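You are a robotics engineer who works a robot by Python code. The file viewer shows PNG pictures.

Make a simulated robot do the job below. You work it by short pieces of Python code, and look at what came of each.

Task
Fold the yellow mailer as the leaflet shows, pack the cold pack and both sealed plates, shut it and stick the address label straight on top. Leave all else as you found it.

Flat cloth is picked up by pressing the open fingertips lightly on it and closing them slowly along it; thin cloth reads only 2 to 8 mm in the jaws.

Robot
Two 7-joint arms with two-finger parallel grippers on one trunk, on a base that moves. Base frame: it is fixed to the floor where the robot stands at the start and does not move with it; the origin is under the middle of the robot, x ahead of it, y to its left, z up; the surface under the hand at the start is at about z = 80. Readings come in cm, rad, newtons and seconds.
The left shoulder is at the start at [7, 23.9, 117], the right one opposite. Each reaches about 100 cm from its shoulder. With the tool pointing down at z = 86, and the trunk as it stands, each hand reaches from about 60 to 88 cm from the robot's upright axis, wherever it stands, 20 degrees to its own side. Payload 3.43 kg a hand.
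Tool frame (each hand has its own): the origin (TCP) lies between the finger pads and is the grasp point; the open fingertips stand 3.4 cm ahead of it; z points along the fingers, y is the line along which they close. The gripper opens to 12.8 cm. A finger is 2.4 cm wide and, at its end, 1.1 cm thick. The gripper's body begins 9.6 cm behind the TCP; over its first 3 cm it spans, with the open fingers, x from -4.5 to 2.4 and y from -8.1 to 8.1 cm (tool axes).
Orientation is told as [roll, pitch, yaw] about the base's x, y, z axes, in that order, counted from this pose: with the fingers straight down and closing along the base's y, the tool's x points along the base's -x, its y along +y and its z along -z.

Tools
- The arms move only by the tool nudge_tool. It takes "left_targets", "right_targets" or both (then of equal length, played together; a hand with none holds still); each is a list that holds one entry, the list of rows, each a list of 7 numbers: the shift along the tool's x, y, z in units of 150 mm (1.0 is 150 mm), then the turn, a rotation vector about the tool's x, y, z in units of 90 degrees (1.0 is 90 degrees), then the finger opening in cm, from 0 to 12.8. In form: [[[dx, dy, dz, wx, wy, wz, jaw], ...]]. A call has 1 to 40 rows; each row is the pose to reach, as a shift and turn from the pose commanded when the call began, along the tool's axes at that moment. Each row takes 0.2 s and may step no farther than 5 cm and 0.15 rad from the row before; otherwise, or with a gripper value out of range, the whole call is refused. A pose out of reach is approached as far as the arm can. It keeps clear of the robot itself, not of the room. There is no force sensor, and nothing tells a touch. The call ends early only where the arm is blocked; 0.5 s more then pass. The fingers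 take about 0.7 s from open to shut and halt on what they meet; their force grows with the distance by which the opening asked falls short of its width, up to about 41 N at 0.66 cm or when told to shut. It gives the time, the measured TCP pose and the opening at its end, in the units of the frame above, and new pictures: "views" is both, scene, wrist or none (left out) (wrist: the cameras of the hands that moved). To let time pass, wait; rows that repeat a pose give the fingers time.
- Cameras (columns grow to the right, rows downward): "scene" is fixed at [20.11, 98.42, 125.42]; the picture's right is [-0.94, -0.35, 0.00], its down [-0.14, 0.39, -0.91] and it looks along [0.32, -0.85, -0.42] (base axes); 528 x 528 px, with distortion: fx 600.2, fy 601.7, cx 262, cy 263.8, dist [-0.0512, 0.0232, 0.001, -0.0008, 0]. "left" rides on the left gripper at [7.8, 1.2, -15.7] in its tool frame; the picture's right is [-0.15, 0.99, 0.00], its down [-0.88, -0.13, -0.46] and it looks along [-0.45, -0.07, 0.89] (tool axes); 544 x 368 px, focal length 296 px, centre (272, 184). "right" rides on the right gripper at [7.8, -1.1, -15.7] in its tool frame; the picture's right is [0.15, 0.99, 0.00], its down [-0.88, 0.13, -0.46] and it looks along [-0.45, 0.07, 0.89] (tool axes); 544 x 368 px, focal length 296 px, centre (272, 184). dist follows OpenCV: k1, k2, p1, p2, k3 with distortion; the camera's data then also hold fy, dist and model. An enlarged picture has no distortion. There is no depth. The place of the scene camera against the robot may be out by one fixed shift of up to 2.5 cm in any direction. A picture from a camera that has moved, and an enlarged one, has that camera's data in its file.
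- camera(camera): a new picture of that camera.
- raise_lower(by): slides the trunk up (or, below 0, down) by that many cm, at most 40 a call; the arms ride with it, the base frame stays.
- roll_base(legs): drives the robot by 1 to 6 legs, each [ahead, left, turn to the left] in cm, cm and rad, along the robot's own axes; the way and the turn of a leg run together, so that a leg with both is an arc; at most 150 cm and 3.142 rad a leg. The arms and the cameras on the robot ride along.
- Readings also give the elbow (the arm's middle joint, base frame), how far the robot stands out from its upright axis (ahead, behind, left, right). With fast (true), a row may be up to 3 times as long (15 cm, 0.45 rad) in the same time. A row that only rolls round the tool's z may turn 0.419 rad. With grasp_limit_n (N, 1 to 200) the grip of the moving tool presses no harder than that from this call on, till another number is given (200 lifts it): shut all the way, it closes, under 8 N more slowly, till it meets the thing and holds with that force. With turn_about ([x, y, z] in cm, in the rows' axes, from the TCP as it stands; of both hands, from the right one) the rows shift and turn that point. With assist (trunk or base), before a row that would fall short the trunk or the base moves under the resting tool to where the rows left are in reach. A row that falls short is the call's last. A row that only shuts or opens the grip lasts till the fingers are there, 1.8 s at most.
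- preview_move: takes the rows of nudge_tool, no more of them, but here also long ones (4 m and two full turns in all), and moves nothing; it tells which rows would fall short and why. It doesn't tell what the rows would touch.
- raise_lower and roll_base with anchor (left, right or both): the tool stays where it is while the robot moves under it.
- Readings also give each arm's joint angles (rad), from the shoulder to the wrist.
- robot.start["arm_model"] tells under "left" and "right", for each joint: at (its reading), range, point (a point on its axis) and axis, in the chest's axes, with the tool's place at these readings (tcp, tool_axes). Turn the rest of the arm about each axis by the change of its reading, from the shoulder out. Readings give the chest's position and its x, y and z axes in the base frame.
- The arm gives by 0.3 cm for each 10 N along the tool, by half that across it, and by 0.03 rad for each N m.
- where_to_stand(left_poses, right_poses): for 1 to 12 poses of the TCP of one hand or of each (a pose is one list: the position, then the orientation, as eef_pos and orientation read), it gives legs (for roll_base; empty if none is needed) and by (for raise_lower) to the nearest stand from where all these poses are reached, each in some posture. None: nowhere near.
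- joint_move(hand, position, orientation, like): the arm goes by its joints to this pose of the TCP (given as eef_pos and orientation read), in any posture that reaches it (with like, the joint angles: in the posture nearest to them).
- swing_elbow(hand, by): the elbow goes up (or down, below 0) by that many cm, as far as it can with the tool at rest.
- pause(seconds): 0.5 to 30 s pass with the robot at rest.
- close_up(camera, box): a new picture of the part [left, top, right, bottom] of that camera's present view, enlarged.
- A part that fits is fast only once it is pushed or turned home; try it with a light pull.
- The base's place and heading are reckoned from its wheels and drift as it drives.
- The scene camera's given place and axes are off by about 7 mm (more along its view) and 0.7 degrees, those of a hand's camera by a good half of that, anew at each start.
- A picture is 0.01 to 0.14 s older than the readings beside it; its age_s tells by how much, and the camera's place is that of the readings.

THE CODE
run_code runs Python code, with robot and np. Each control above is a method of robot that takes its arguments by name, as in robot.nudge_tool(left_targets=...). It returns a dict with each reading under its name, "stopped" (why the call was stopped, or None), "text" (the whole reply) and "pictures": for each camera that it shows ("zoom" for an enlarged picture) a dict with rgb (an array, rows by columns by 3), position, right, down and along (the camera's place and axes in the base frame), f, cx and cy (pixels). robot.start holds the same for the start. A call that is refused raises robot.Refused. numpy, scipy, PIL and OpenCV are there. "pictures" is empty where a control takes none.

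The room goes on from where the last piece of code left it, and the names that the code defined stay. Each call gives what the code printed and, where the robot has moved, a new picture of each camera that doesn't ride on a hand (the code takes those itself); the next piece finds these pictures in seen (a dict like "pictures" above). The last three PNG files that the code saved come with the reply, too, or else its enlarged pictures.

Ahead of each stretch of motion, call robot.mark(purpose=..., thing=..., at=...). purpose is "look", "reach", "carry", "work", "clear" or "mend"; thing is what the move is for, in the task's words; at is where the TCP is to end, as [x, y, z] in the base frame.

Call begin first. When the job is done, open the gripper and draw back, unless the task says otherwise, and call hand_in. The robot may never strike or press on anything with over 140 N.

Request:
begin()

```text
The code runs in /workdir/runs/start0.
time: 0.0
left_eef_pos: [51.82, -6.06, 101.99]
left_orientation: [0.001, 0.002, 0.001]
left_opening: 12.8
left_joint angles: [1.695, 0.166, -1.482, 1.761, -1.431, 1.655, -1.536]
left_elbow: [49.27, 27.78, 122.56]
right_eef_pos: [37.55, -47.15, 107.69]
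right_orientation: [0.002, 0.002, 0.0]
right_opening: 12.8
right_joint angles: [1.091, 1.461, -0.572, 2.224, 1.862, -2.009, 0.799]
right_elbow: [13.97, -66.56, 116.5]
trunk travel left (down, up): [-65.0, 29.0]
robot x, y, heading: [-0.07, -0.1, 0.003]
stands out: [58.6, 29.9, 33.3, 74.4]
chest position: [0.33, -0.16, 116.91]
chest axes: [[1.0, 0.0, -0.0034], [0.0, 1.0, 0.002], [0.0034, -0.002, 1.0]]
at 0 s; pictures: scene
```

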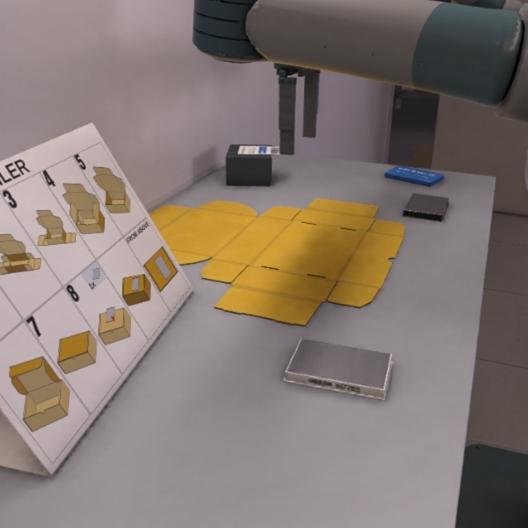

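```python
from PIL import Image
import json
print(robot.start.keys())
print(robot.start['arm_model'])
def save(p,name,s=1):
    im=Image.fromarray(p['rgb'])
    if s!=1: im=im.resize((int(im.width*s),int(im.height*s)),Image.LANCZOS)
    im.save(name)
P={}
for c in ['scene','left','right']:
    r=robot.camera(camera=c)
    p=r['pictures'][c]; P[c]=p
    print(c,{k:v for k,v in p.items() if k!='rgb'})
    save(p,c+'0.png',2)
```

```text
dict_keys(['stopped', 'text', 'time', 'left_eef_pos', 'left_orientation', 'left_opening', 'left_joint angles', 'left_elbow', 'right_eef_pos', 'right_orientation', 'right_opening', 'right_joint angles', 'right_elbow', 'trunk travel left (down, up)', 'robot x, y, heading', 'stands out', 'chest position', 'chest axes', 'pictures', 'arm_model'])
{'left': {'at': [1.69559, 0.1665, -1.48161, 1.76034, -1.431, 1.6537, -1.53606], 'range': [[-1.15192, 2.96706], [-0.40143, 2.56563], [-2.56563, 2.56563], [0.03491, 2.51327], [-2.86234, 2.86234], [-2.00713, 2.00713], [-3.00197, 3.00197]], 'point': [[6.61, 16.57, 0.02], [6.61, 24.18, 0.01], [19.18, 26.32, 1.62], [49.01, 28.09, 5.76], [51.86, 17.29, 7.15], [51.06, -5.5, 9.11], [51.09, -5.52, 3.61]], 'axis': [[0.0, -1.0, 0.002], [-0.1278, 0.002, 0.9918], [-0.9781, -0.1659, -0.1256], [0.1419, -0.0898, -0.9858], [0.0347, 0.9957, -0.0857], [0.9994, -0.0344, 0.0056], [-0.0055, 0.003, 1.0]], 'slides': [False, False, False, False, False, False, False], 'tcp': [51.19, -5.57, -14.49], 'tool_axes': [[-1.0, -0.0004, -0.0055], [-0.0003, 1.0, -0.003], [0.0055, -0.003, -1.0]]}, 'right': {'at': [1.09031, 1.46171, -0.57194, 2.22355, 1.86157, -2.00922, 0.80023], 'range': [[-1.15192, 2.96706], [-0.40143, 2.56563], [-2.56563, 2.56563], [0.03491, 2.51327], [-2.86234, 2.86234], [-2.00713, 2.00713], [-3.00197, 3.00197]], 'point':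 [[6.61, -16.09, 0.09], [6.61, -23.7, 0.11], [7.85, -36.48, -0.51], [13.57, -66.1, -0.32], [22.3, -61.54, 5.14], [36.66, -46.63, 14.89], [36.69, -46.65, 9.39]], 'axis': [[0.0, -1.0, 0.002], [-0.4592, -0.0018, -0.8883], [0.0967, -0.9942, -0.048], [-0.4939, -0.0898, 0.8649], [0.6277, 0.6515, 0.4261], [0.718, -0.696, 0.0063], [0.0057, -0.0032, -1.0]], 'slides': [False, False, False, False, False, False, False], 'tcp': [36.8, -46.7, -8.71], 'tool_axes': [[-1.0, -0.0008, -0.0057], [-0.0008, 1.0, -0.0032], [0.0057, -0.0032, -1.0]]}}
scene {'position': array([ 20.11,  98.42, 125.42]), 'right': array([-0.9379, -0.3469,  0.    ]), 'down': array([-0.1442,  0.3898, -0.9095]), 'along': array([ 0.3155, -0.8531, -0.4156]), 'f': 600.2, 'cx': 262.0, 'cy': 263.8, 'fy': 601.7, 'dist': array([-0.0512,  0.0232,  0.001 , -0.0008,  0.    ]), 'model': 'radial', 'age_s': 0.059}
left {'position': array([ 44.11,  -4.89, 117.72]), 'right': array([ 0.1461,  0.9893, -0.0017]), 'down': array([ 0.8809, -0.1293,  0.4552]), 'along': array([ 0.4501, -0.068 , -0.8903]), 'f': 295.9, 'cx': 272.0, 'cy': 184.0, 'age_s': 0.041}
right {'position': array([ 29.86, -48.31, 123.45]), 'right': array([-1.463e-01,  9.892e-01,  5.000e-04]), 'down': array([0.881 , 0.1301, 0.455 ]), 'along': array([ 0.45  ,  0.067 , -0.8905]), 'f': 295.9, 'cx': 272.0, 'cy': 184.0, 'age_s': 0.027}
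at 0 s; pictures: scene0.png, left0.png, right0.png
```

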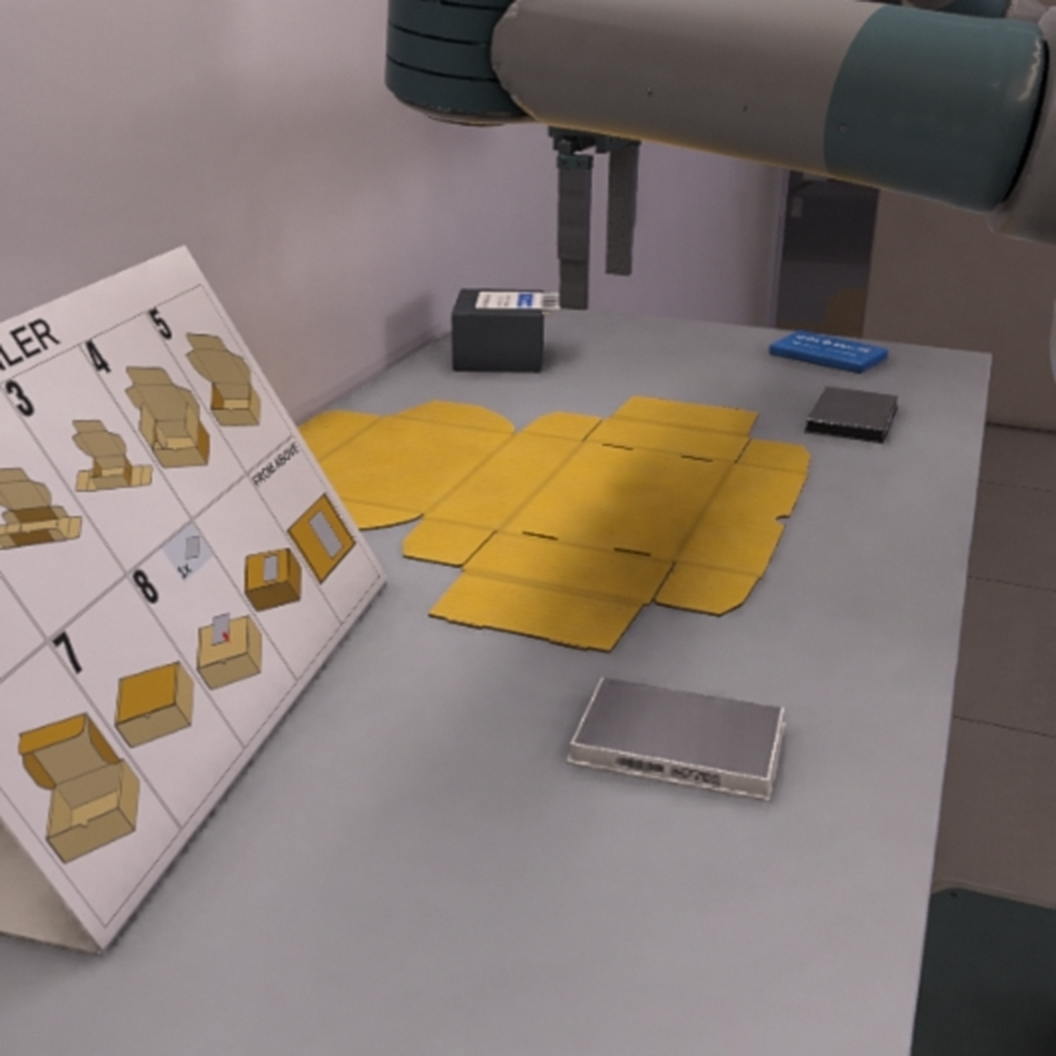

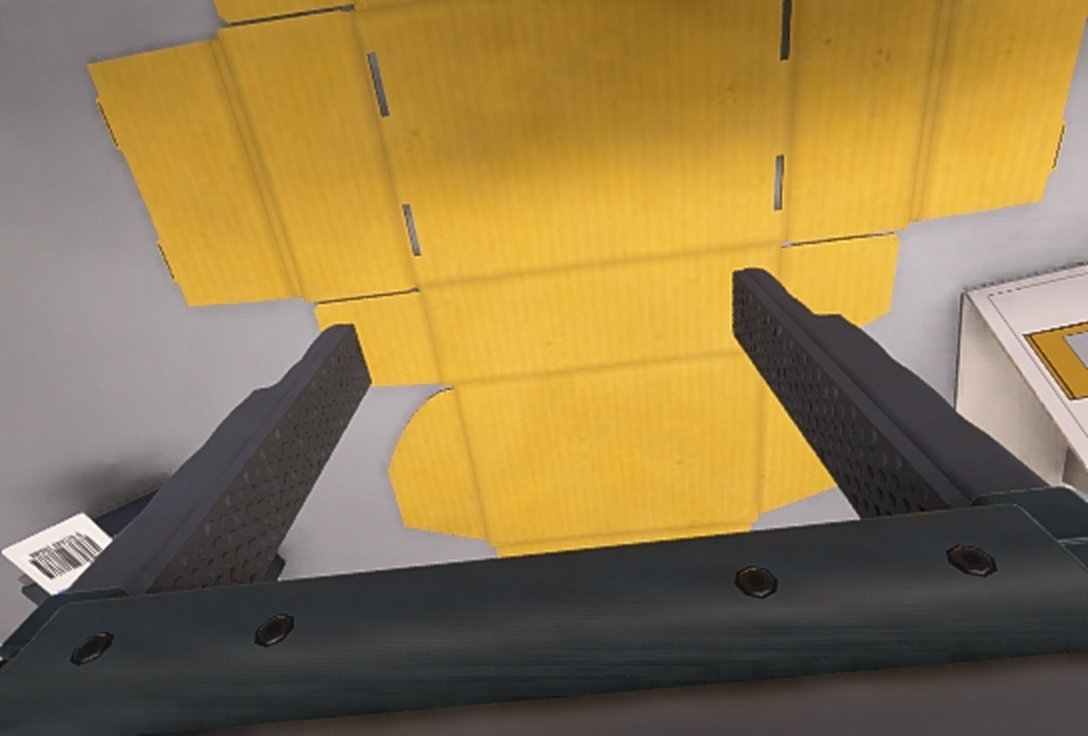

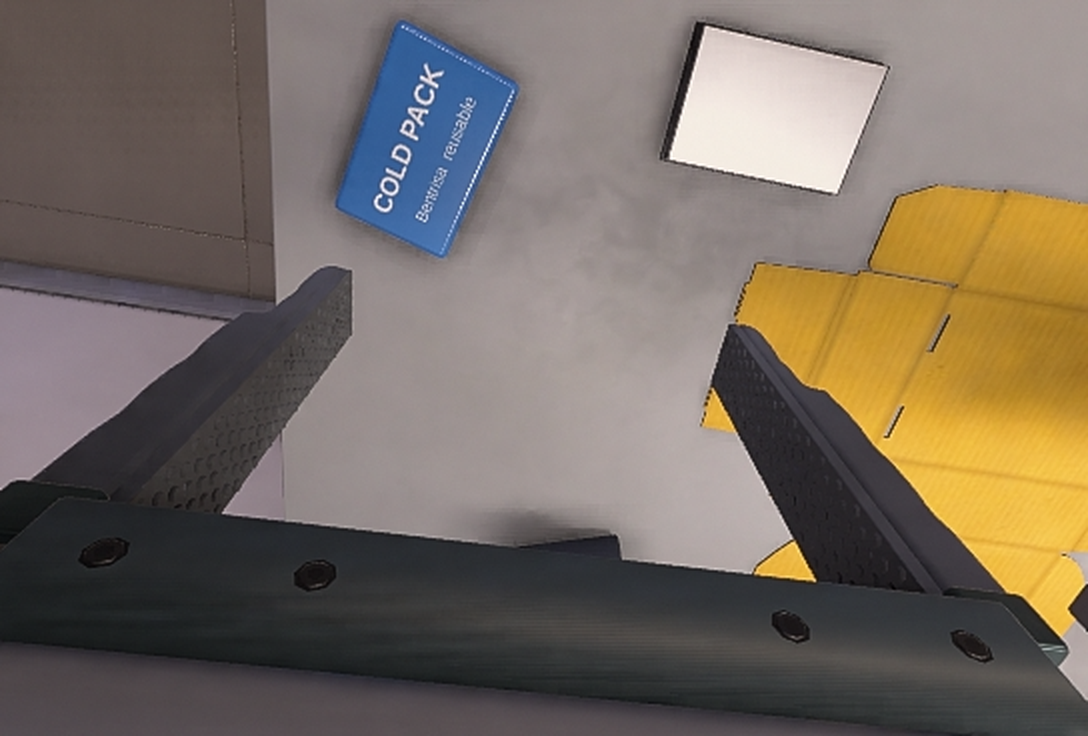

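```python
r=robot.close_up(camera='scene',box=[0,120,160,280]); save(r['pictures']['zoom'],'z1.png',2)
print({k:v for k,v in r['pictures']['zoom'].items() if k!='rgb'}, r['pictures']['zoom']['rgb'].shape)
r=robot.close_up(camera='scene',box=[0,290,160,450]); save(r['pictures']['zoom'],'z2.png',2)
r=robot.close_up(camera='scene',box=[70,220,200,350]); save(r['pictures']['zoom'],'z3.png',2)
```

```text
{'position': array([ 20.11,  98.42, 125.42]), 'right': array([-0.9379, -0.3469,  0.    ]), 'down': array([-0.1442,  0.3898, -0.9095]), 'along': array([ 0.3155, -0.8531, -0.4156]), 'f': 1946.9, 'cx': 858.9, 'cy': 473.3, 'age_s': 0.059} (528, 528, 3)
at 0 s; pictures: z1.png, z2.png, z3.png
```

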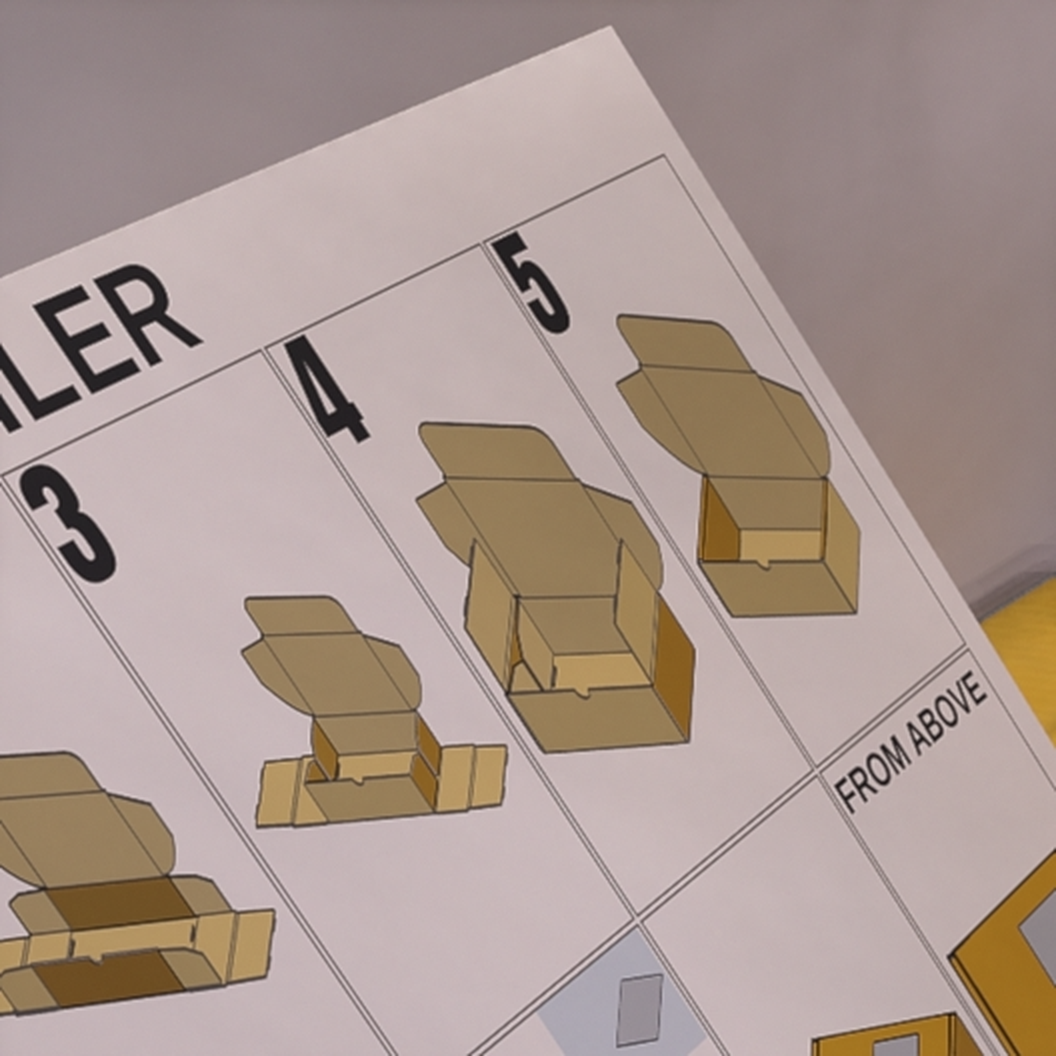

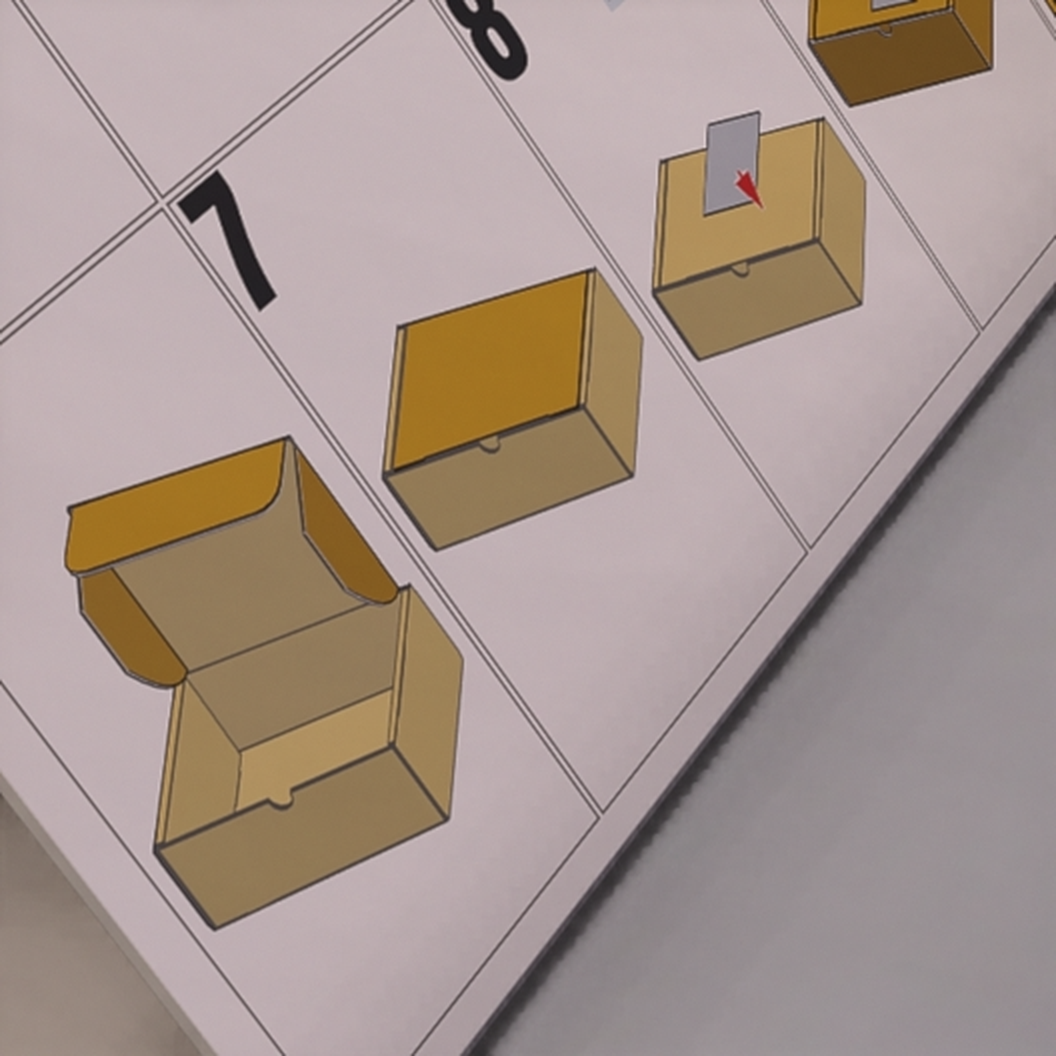

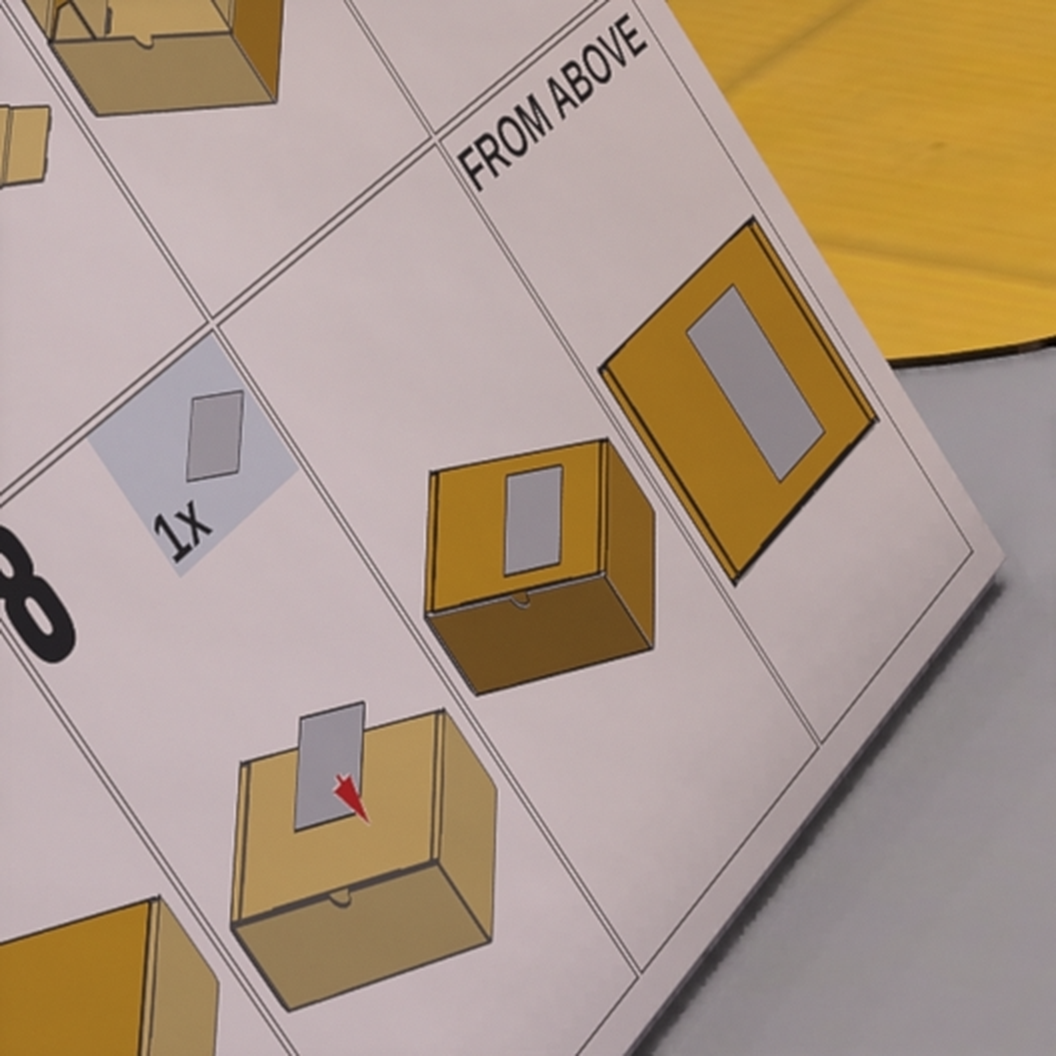

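```python
import cv2
from scipy.spatial.transform import Rotation as Rot
def proj(p,X):
    X=np.asarray(X,float); d=X-p['position']
    z=d@p['along']; x=(d@p['right'])/z; y=(d@p['down'])/z
    if 'dist' in p and p.get('dist') is not None:
        k1,k2,p1,p2,k3=p['dist']; r2=x*x+y*y; k=1+k1*r2+k2*r2*r2+k3*r2**3
        x,y=x*k+2*p1*x*y+p2*(r2+2*x*x), y*k+p1*(r2+2*y*y)+2*p2*x*y
    return np.stack([p['cx']+p['f']*x,p['cy']+p.get('fy',p['f'])*y],-1)
def ray(p,u,v):
    x=(u-p['cx'])/p['f']; y=(v-p['cy'])/p.get('fy',p['f'])
    if p.get('dist') is not None:
        K=np.eye(3); x,y=cv2.undistortPoints(np.array([[[x,y]]],float),K,np.array(p['dist']))[0,0]
    d=p['along']+x*p['right']+y*p['down']; return d/np.linalg.norm(d)
def onz(p,u,v,z):
    d=ray(p,u,v); t=(z-p['position'][2])/d[2]; return p['position']+t*d
def tri(obs):
    A=np.zeros((3,3));b=np.zeros(3)
    for p,u,v in obs:
        d=ray(p,u,v); M=np.eye(3)-np.outer(d,d); A+=M; b+=M@p['position']
    X=np.linalg.solve(A,b)
    return X,[np.round(proj(p,X)-[u,v],1) for p,u,v in obs]
def ortho(p,z,xr,yr,s=10,grid=5):
    # up = +x, left = +y
    xs=np.arange(xr[1],xr[0],-1/s); ys=np.arange(yr[1],yr[0],-1/s)
    XX,YY=np.meshgrid(xs,ys,indexing='ij'); W=np.stack([XX,YY,np.full_like(XX,z)],-1)
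    uv=proj(p,W).astype(np.float32)
    im=cv2.remap(p['rgb'],uv[...,0],uv[...,1],cv2.INTER_CUBIC).copy()
    if grid:
        for x in np.arange(np.ceil(xr[0]/grid)*grid,xr[1],grid):
            r=int(round((xr[1]-x)*s)); ov=im.copy(); cv2.line(ov,(0,r),(im.shape[1],r),(0,255,255),1); im=cv2.addWeighted(im,.7,ov,.3,0); cv2.putText(im,'%g'%x,(2,r-2),0,.4,(255,0,0),1)
        for y in np.arange(np.ceil(yr[0]/grid)*grid,yr[1],grid):
            c=int(round((yr[1]-y)*s)); ov=im.copy(); cv2.line(ov,(c,0),(c,im.shape[0]),(0,255,255),1); im=cv2.addWeighted(im,.7,ov,.3,0); cv2.putText(im,'%g'%y,(c+2,10),0,.4,(255,0,0),1)
    return im
for c in P:
    Image.fromarray(ortho(P[c],80,(20,105),(-85,55),s=8)).save('o_'+c+'.png')
```

```text
at 0 s; pictures: o_scene.png, o_left.png, o_right.png
```

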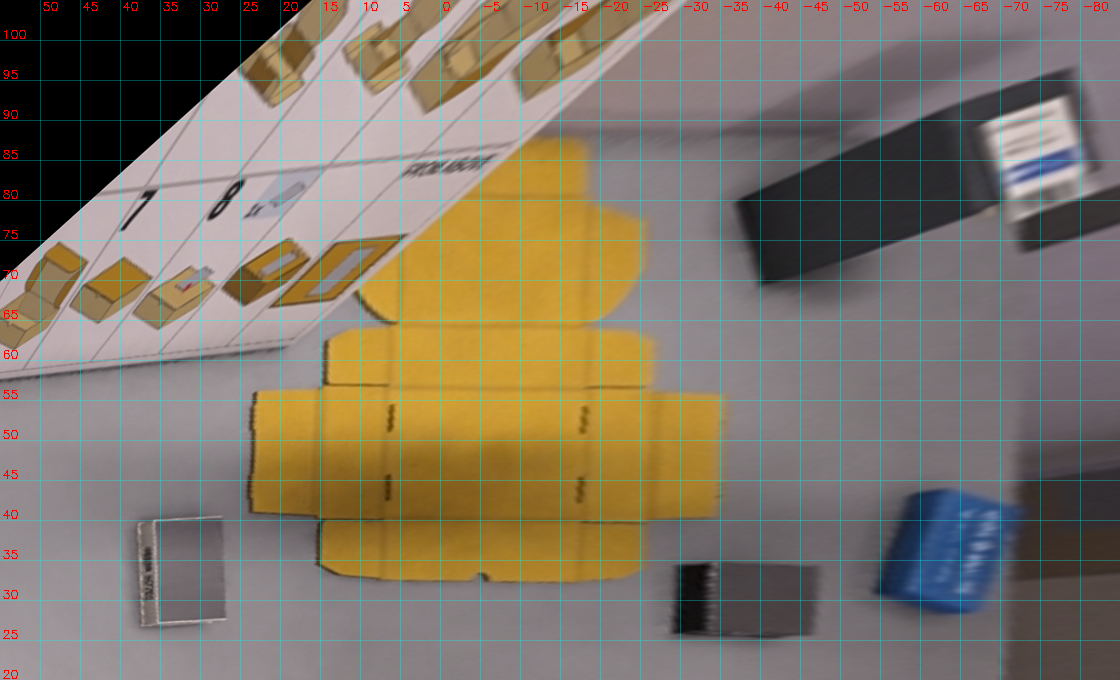

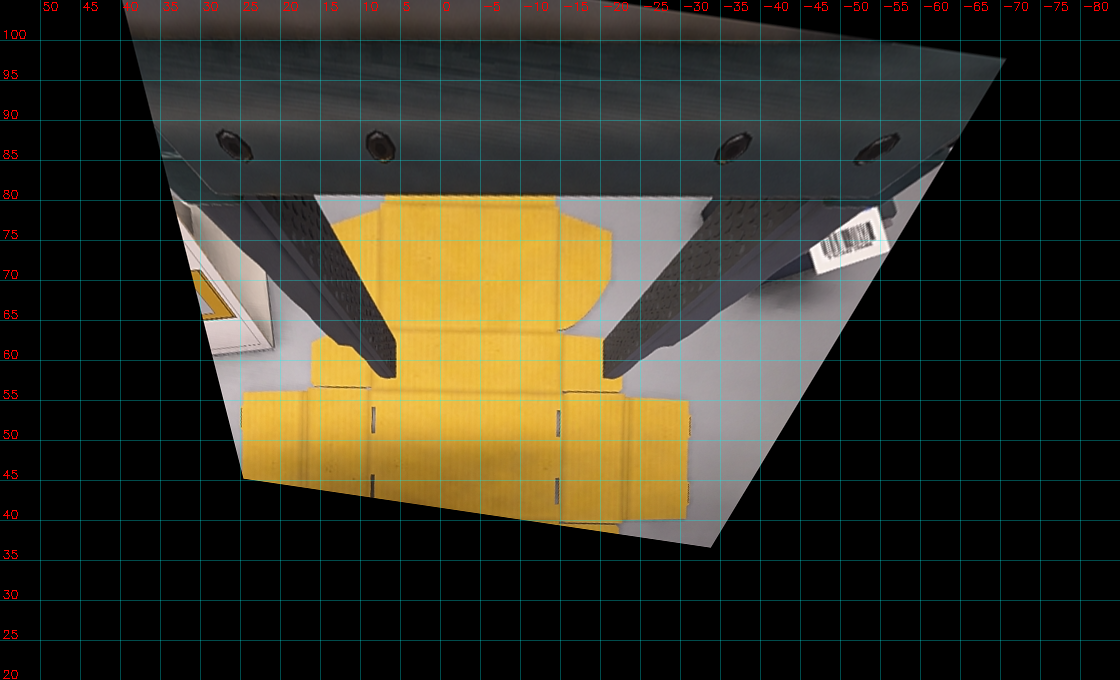

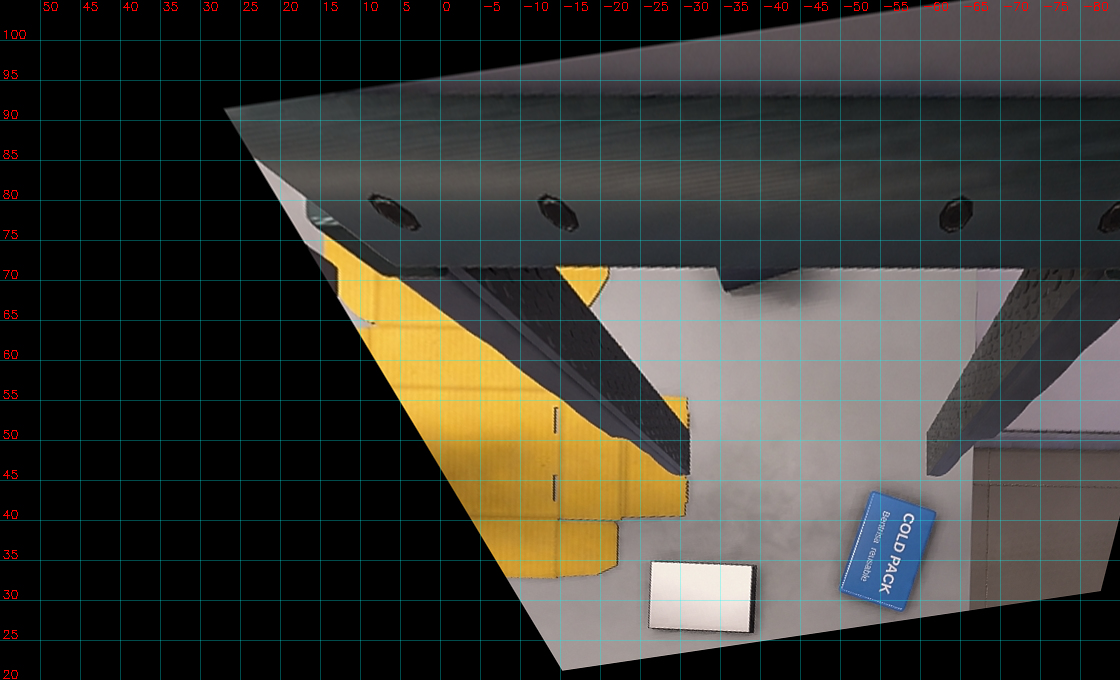

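```python
def zoom(c,box,name=None,s=2):
    r=robot.close_up(camera=c,box=[int(b) for b in box]); p=r['pictures']['zoom']
    if name: save(p,name,s)
    return p
Z={}
Z['l1']=zoom('left',[30,0,270,170],'z1.png')
Z['l2']=zoom('left',[330,0,544,160],'z2.png')
Z['l3']=zoom('left',[150,130,430,300],'z3.png')
```

```text
at 0 s; pictures: z1.png, z2.png, z3.png
```

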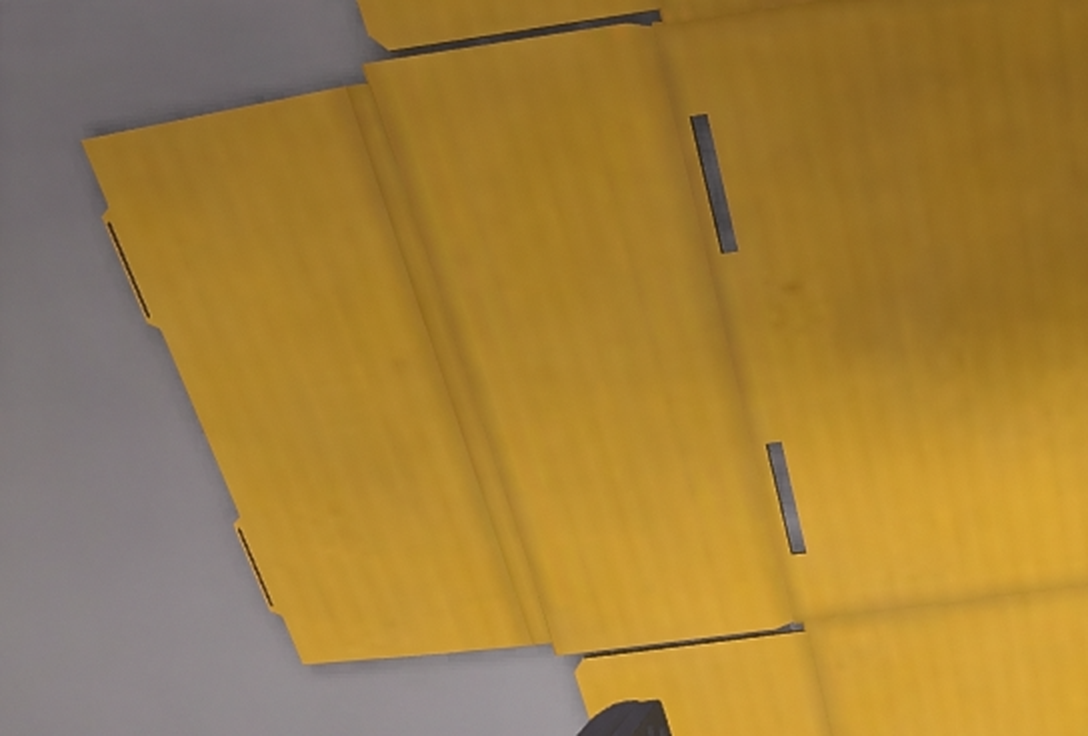

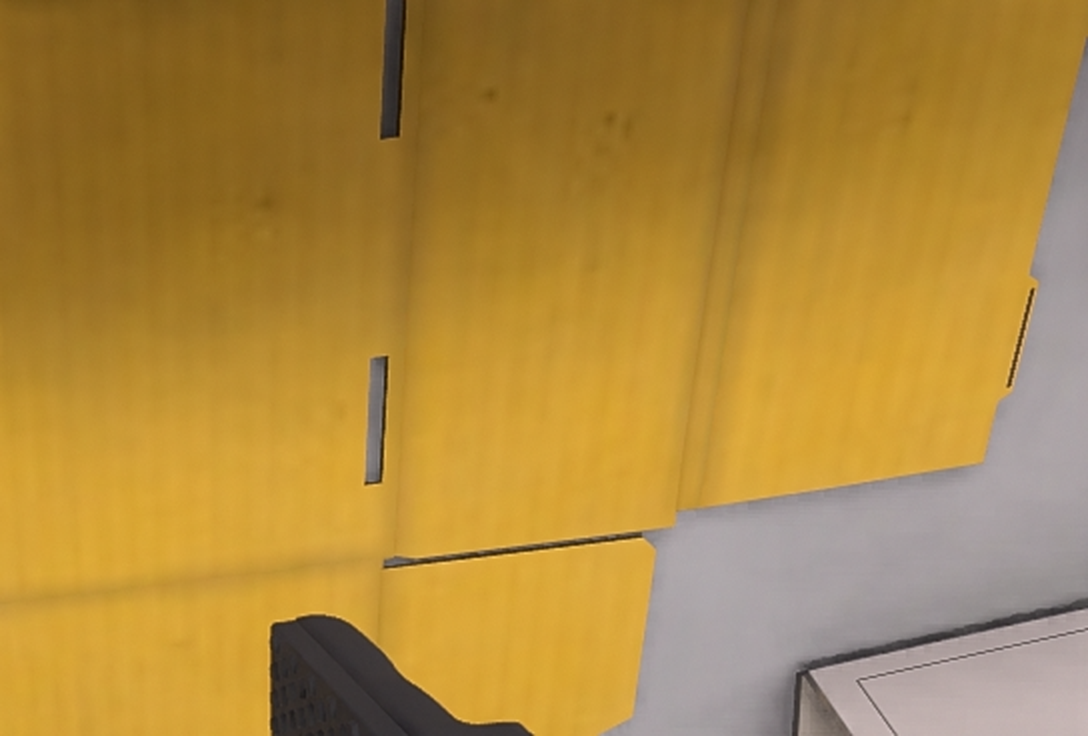

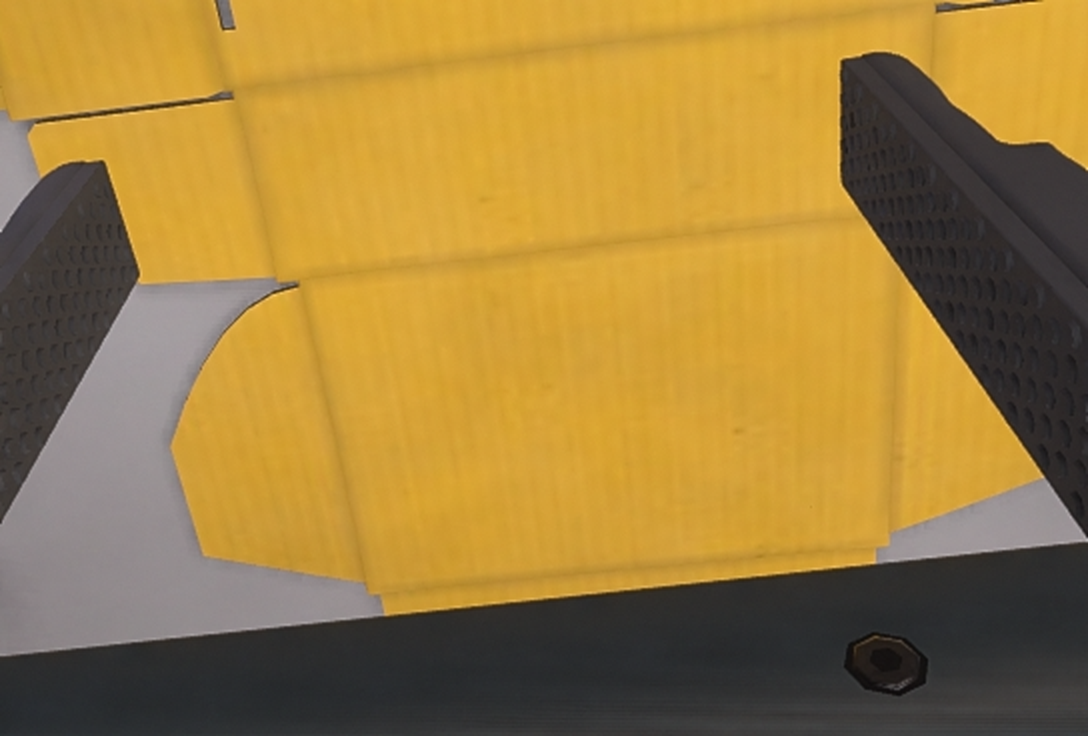

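```python
Z['s1']=zoom('scene',[190,220,400,340],'z1.png')
Z['s2']=zoom('scene',[130,170,420,290],'z2.png')
Z['s3']=zoom('scene',[215,120,305,210],'z3.png')
```

```text
at 0 s; pictures: z1.png, z2.png, z3.png
```

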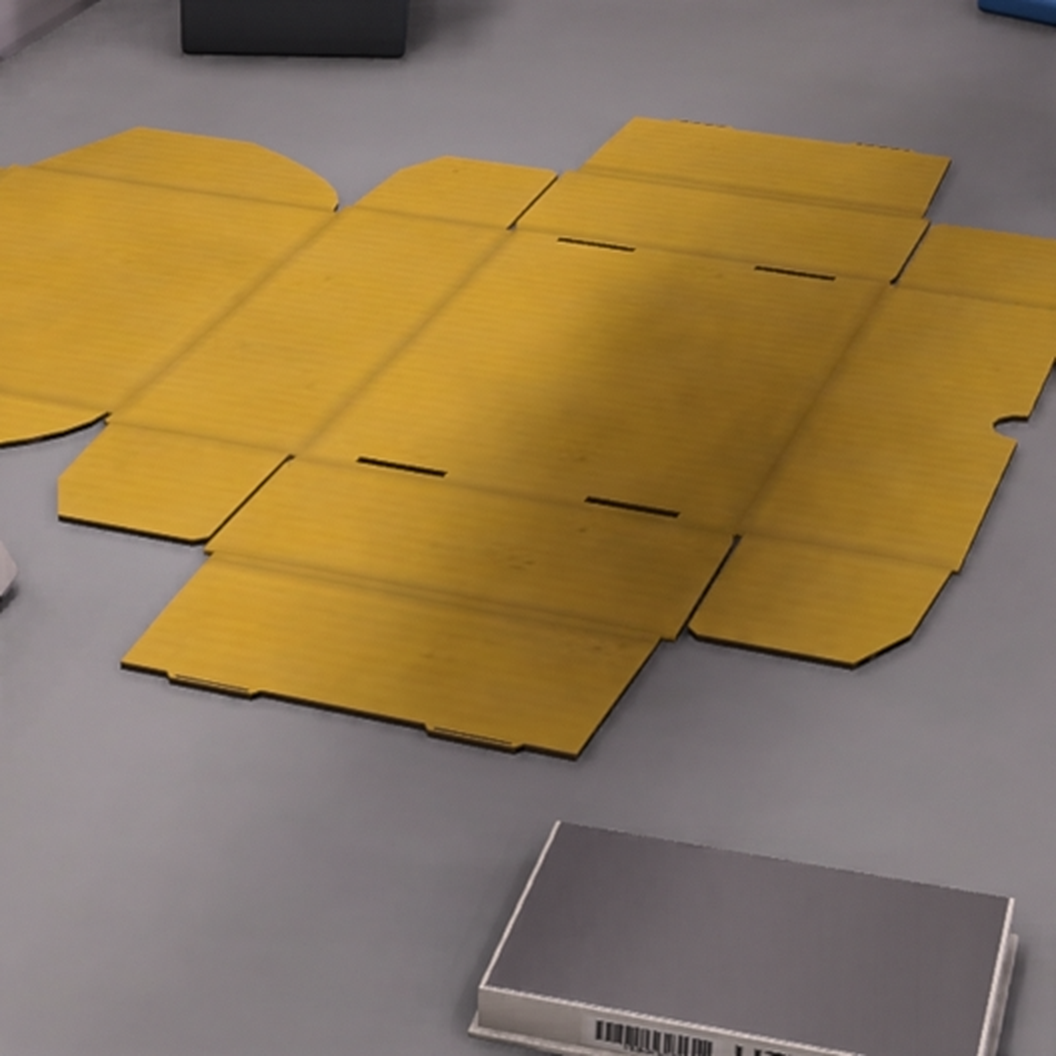

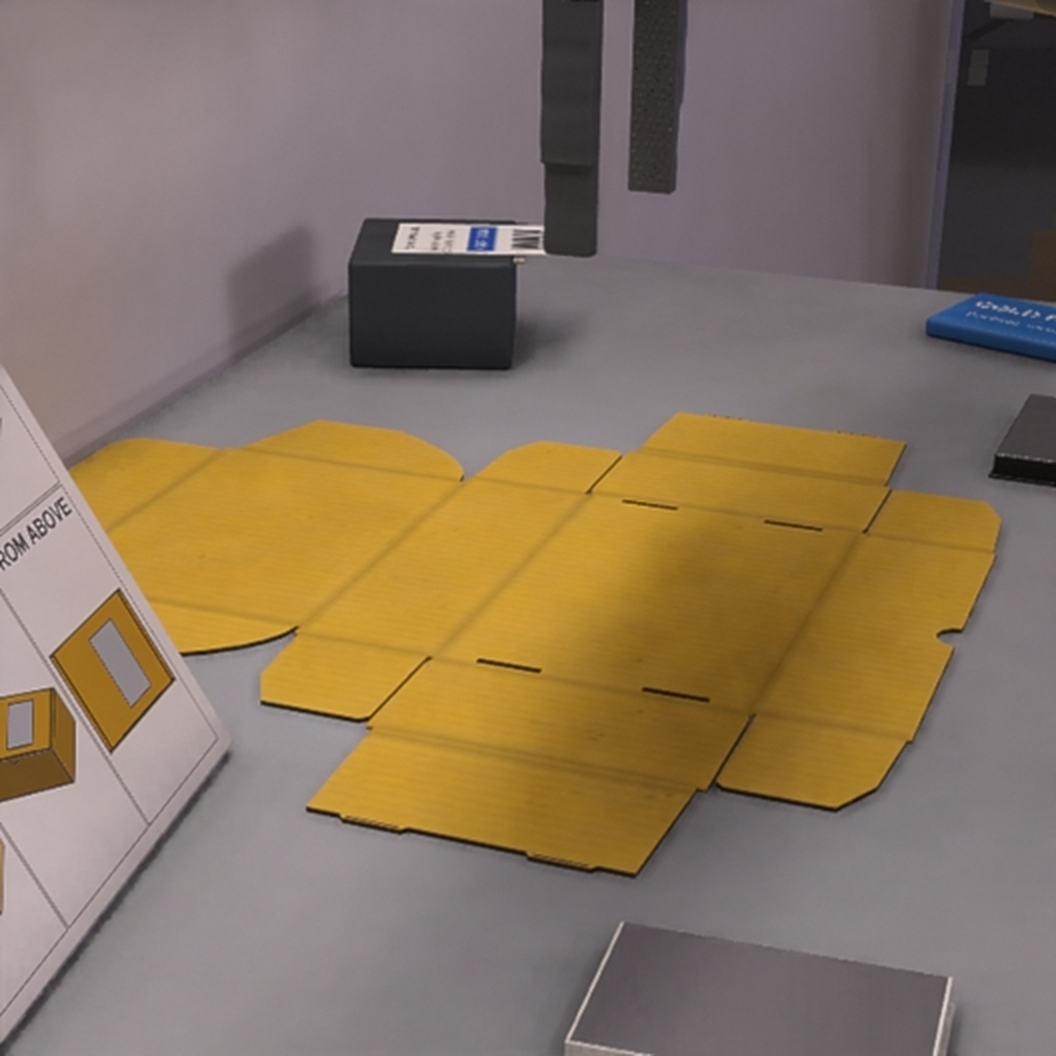

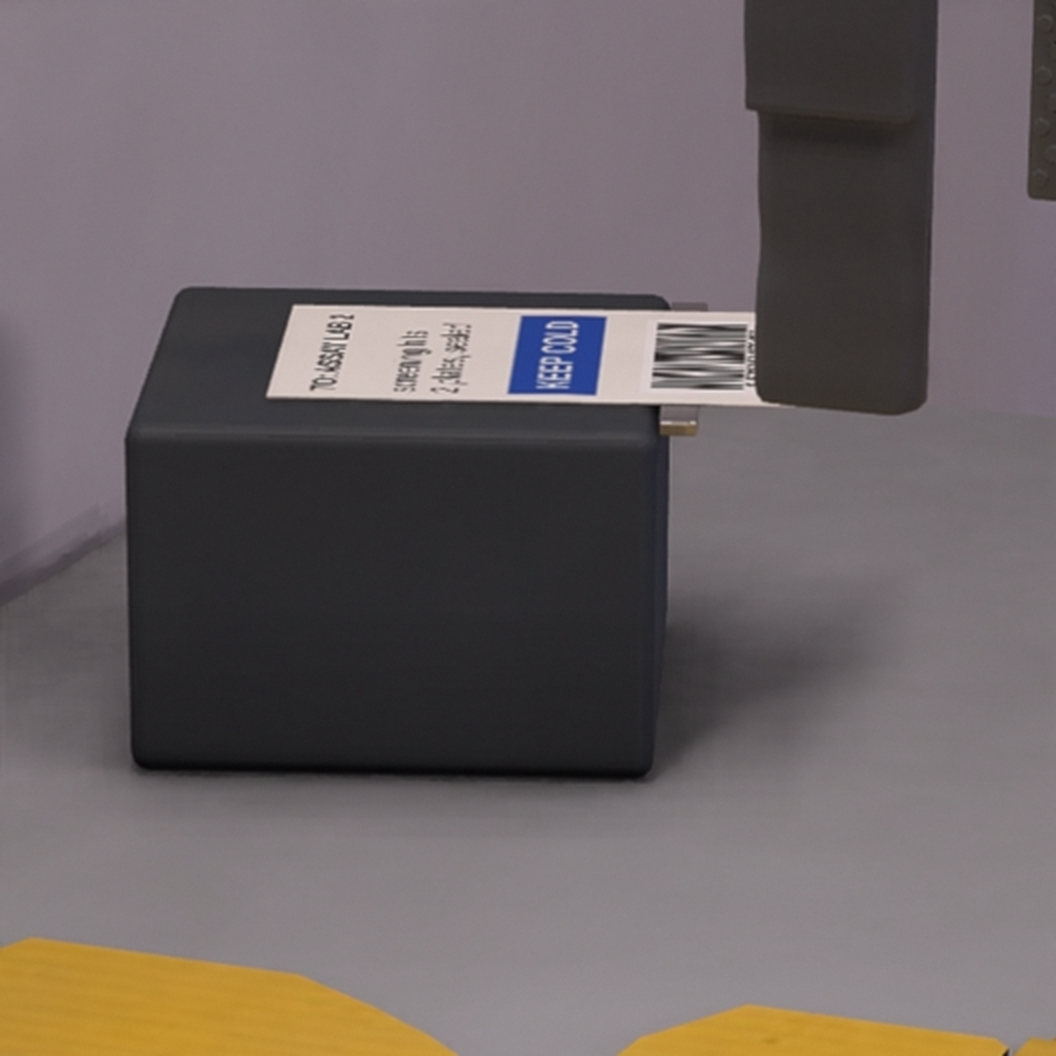

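```python
import time
def hires(c,n=3):
    W,H=(528,528) if c=='scene' else (544,368)
    T=[]
    for i in range(n):
        for j in range(n):
            l=max(0,i*W/n-6);r=min(W,(i+1)*W/n+6);t=max(0,j*H/n-4);b=min(H,(j+1)*H/n+4)
            T.append(zoom(c,[l,t,r,b]))
    return T
def ortho_t(T,z,xr,yr,s=20,grid=0):
    xs=np.arange(xr[1],xr[0],-1/s); ys=np.arange(yr[1],yr[0],-1/s)
    XX,YY=np.meshgrid(xs,ys,indexing='ij'); W=np.stack([XX,YY,np.full_like(XX,z)],-1)
    im=np.zeros(XX.shape+(3,),np.uint8)
    for p in T:
        uv=proj(p,W).astype(np.float32); h,w=p['rgb'].shape[:2]
        m=(uv[...,0]>1)&(uv[...,0]<w-2)&(uv[...,1]>1)&(uv[...,1]<h-2)
        o=cv2.remap(p['rgb'],uv[...,0],uv[...,1],cv2.INTER_CUBIC); im[m]=o[m]
    for x in np.arange(np.ceil(xr[0]),xr[1]):
        r=int(round((xr[1]-x)*s)); cv2.line(im,(0,r),(10 if x%5 else 20,r),(255,0,0),1)
        if x%5==0: cv2.putText(im,'%g'%x,(22,r+4),0,.45,(255,0,0),1)
    for y in np.arange(np.ceil(yr[0]),yr[1]):
        c=int(round((yr[1]-y)*s)); cv2.line(im,(c,0),(c,10 if y%5 else 20),(255,0,0),1)
        if y%5==0: cv2.putText(im,'%g'%y,(c-8,32),0,.45,(255,0,0),1)
    return im
t=time.time()
T0={c:hires(c) for c in ['left','right','scene']}
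print(time.time()-t)
for c in T0: Image.fromarray(ortho_t(T0[c],80.3,(30,90),(-35,28),s=20)).save('o_'+c+'.png')
```

```text
22.63526678085327
at 0 s; pictures: o_left.png, o_right.png, o_scene.png
```

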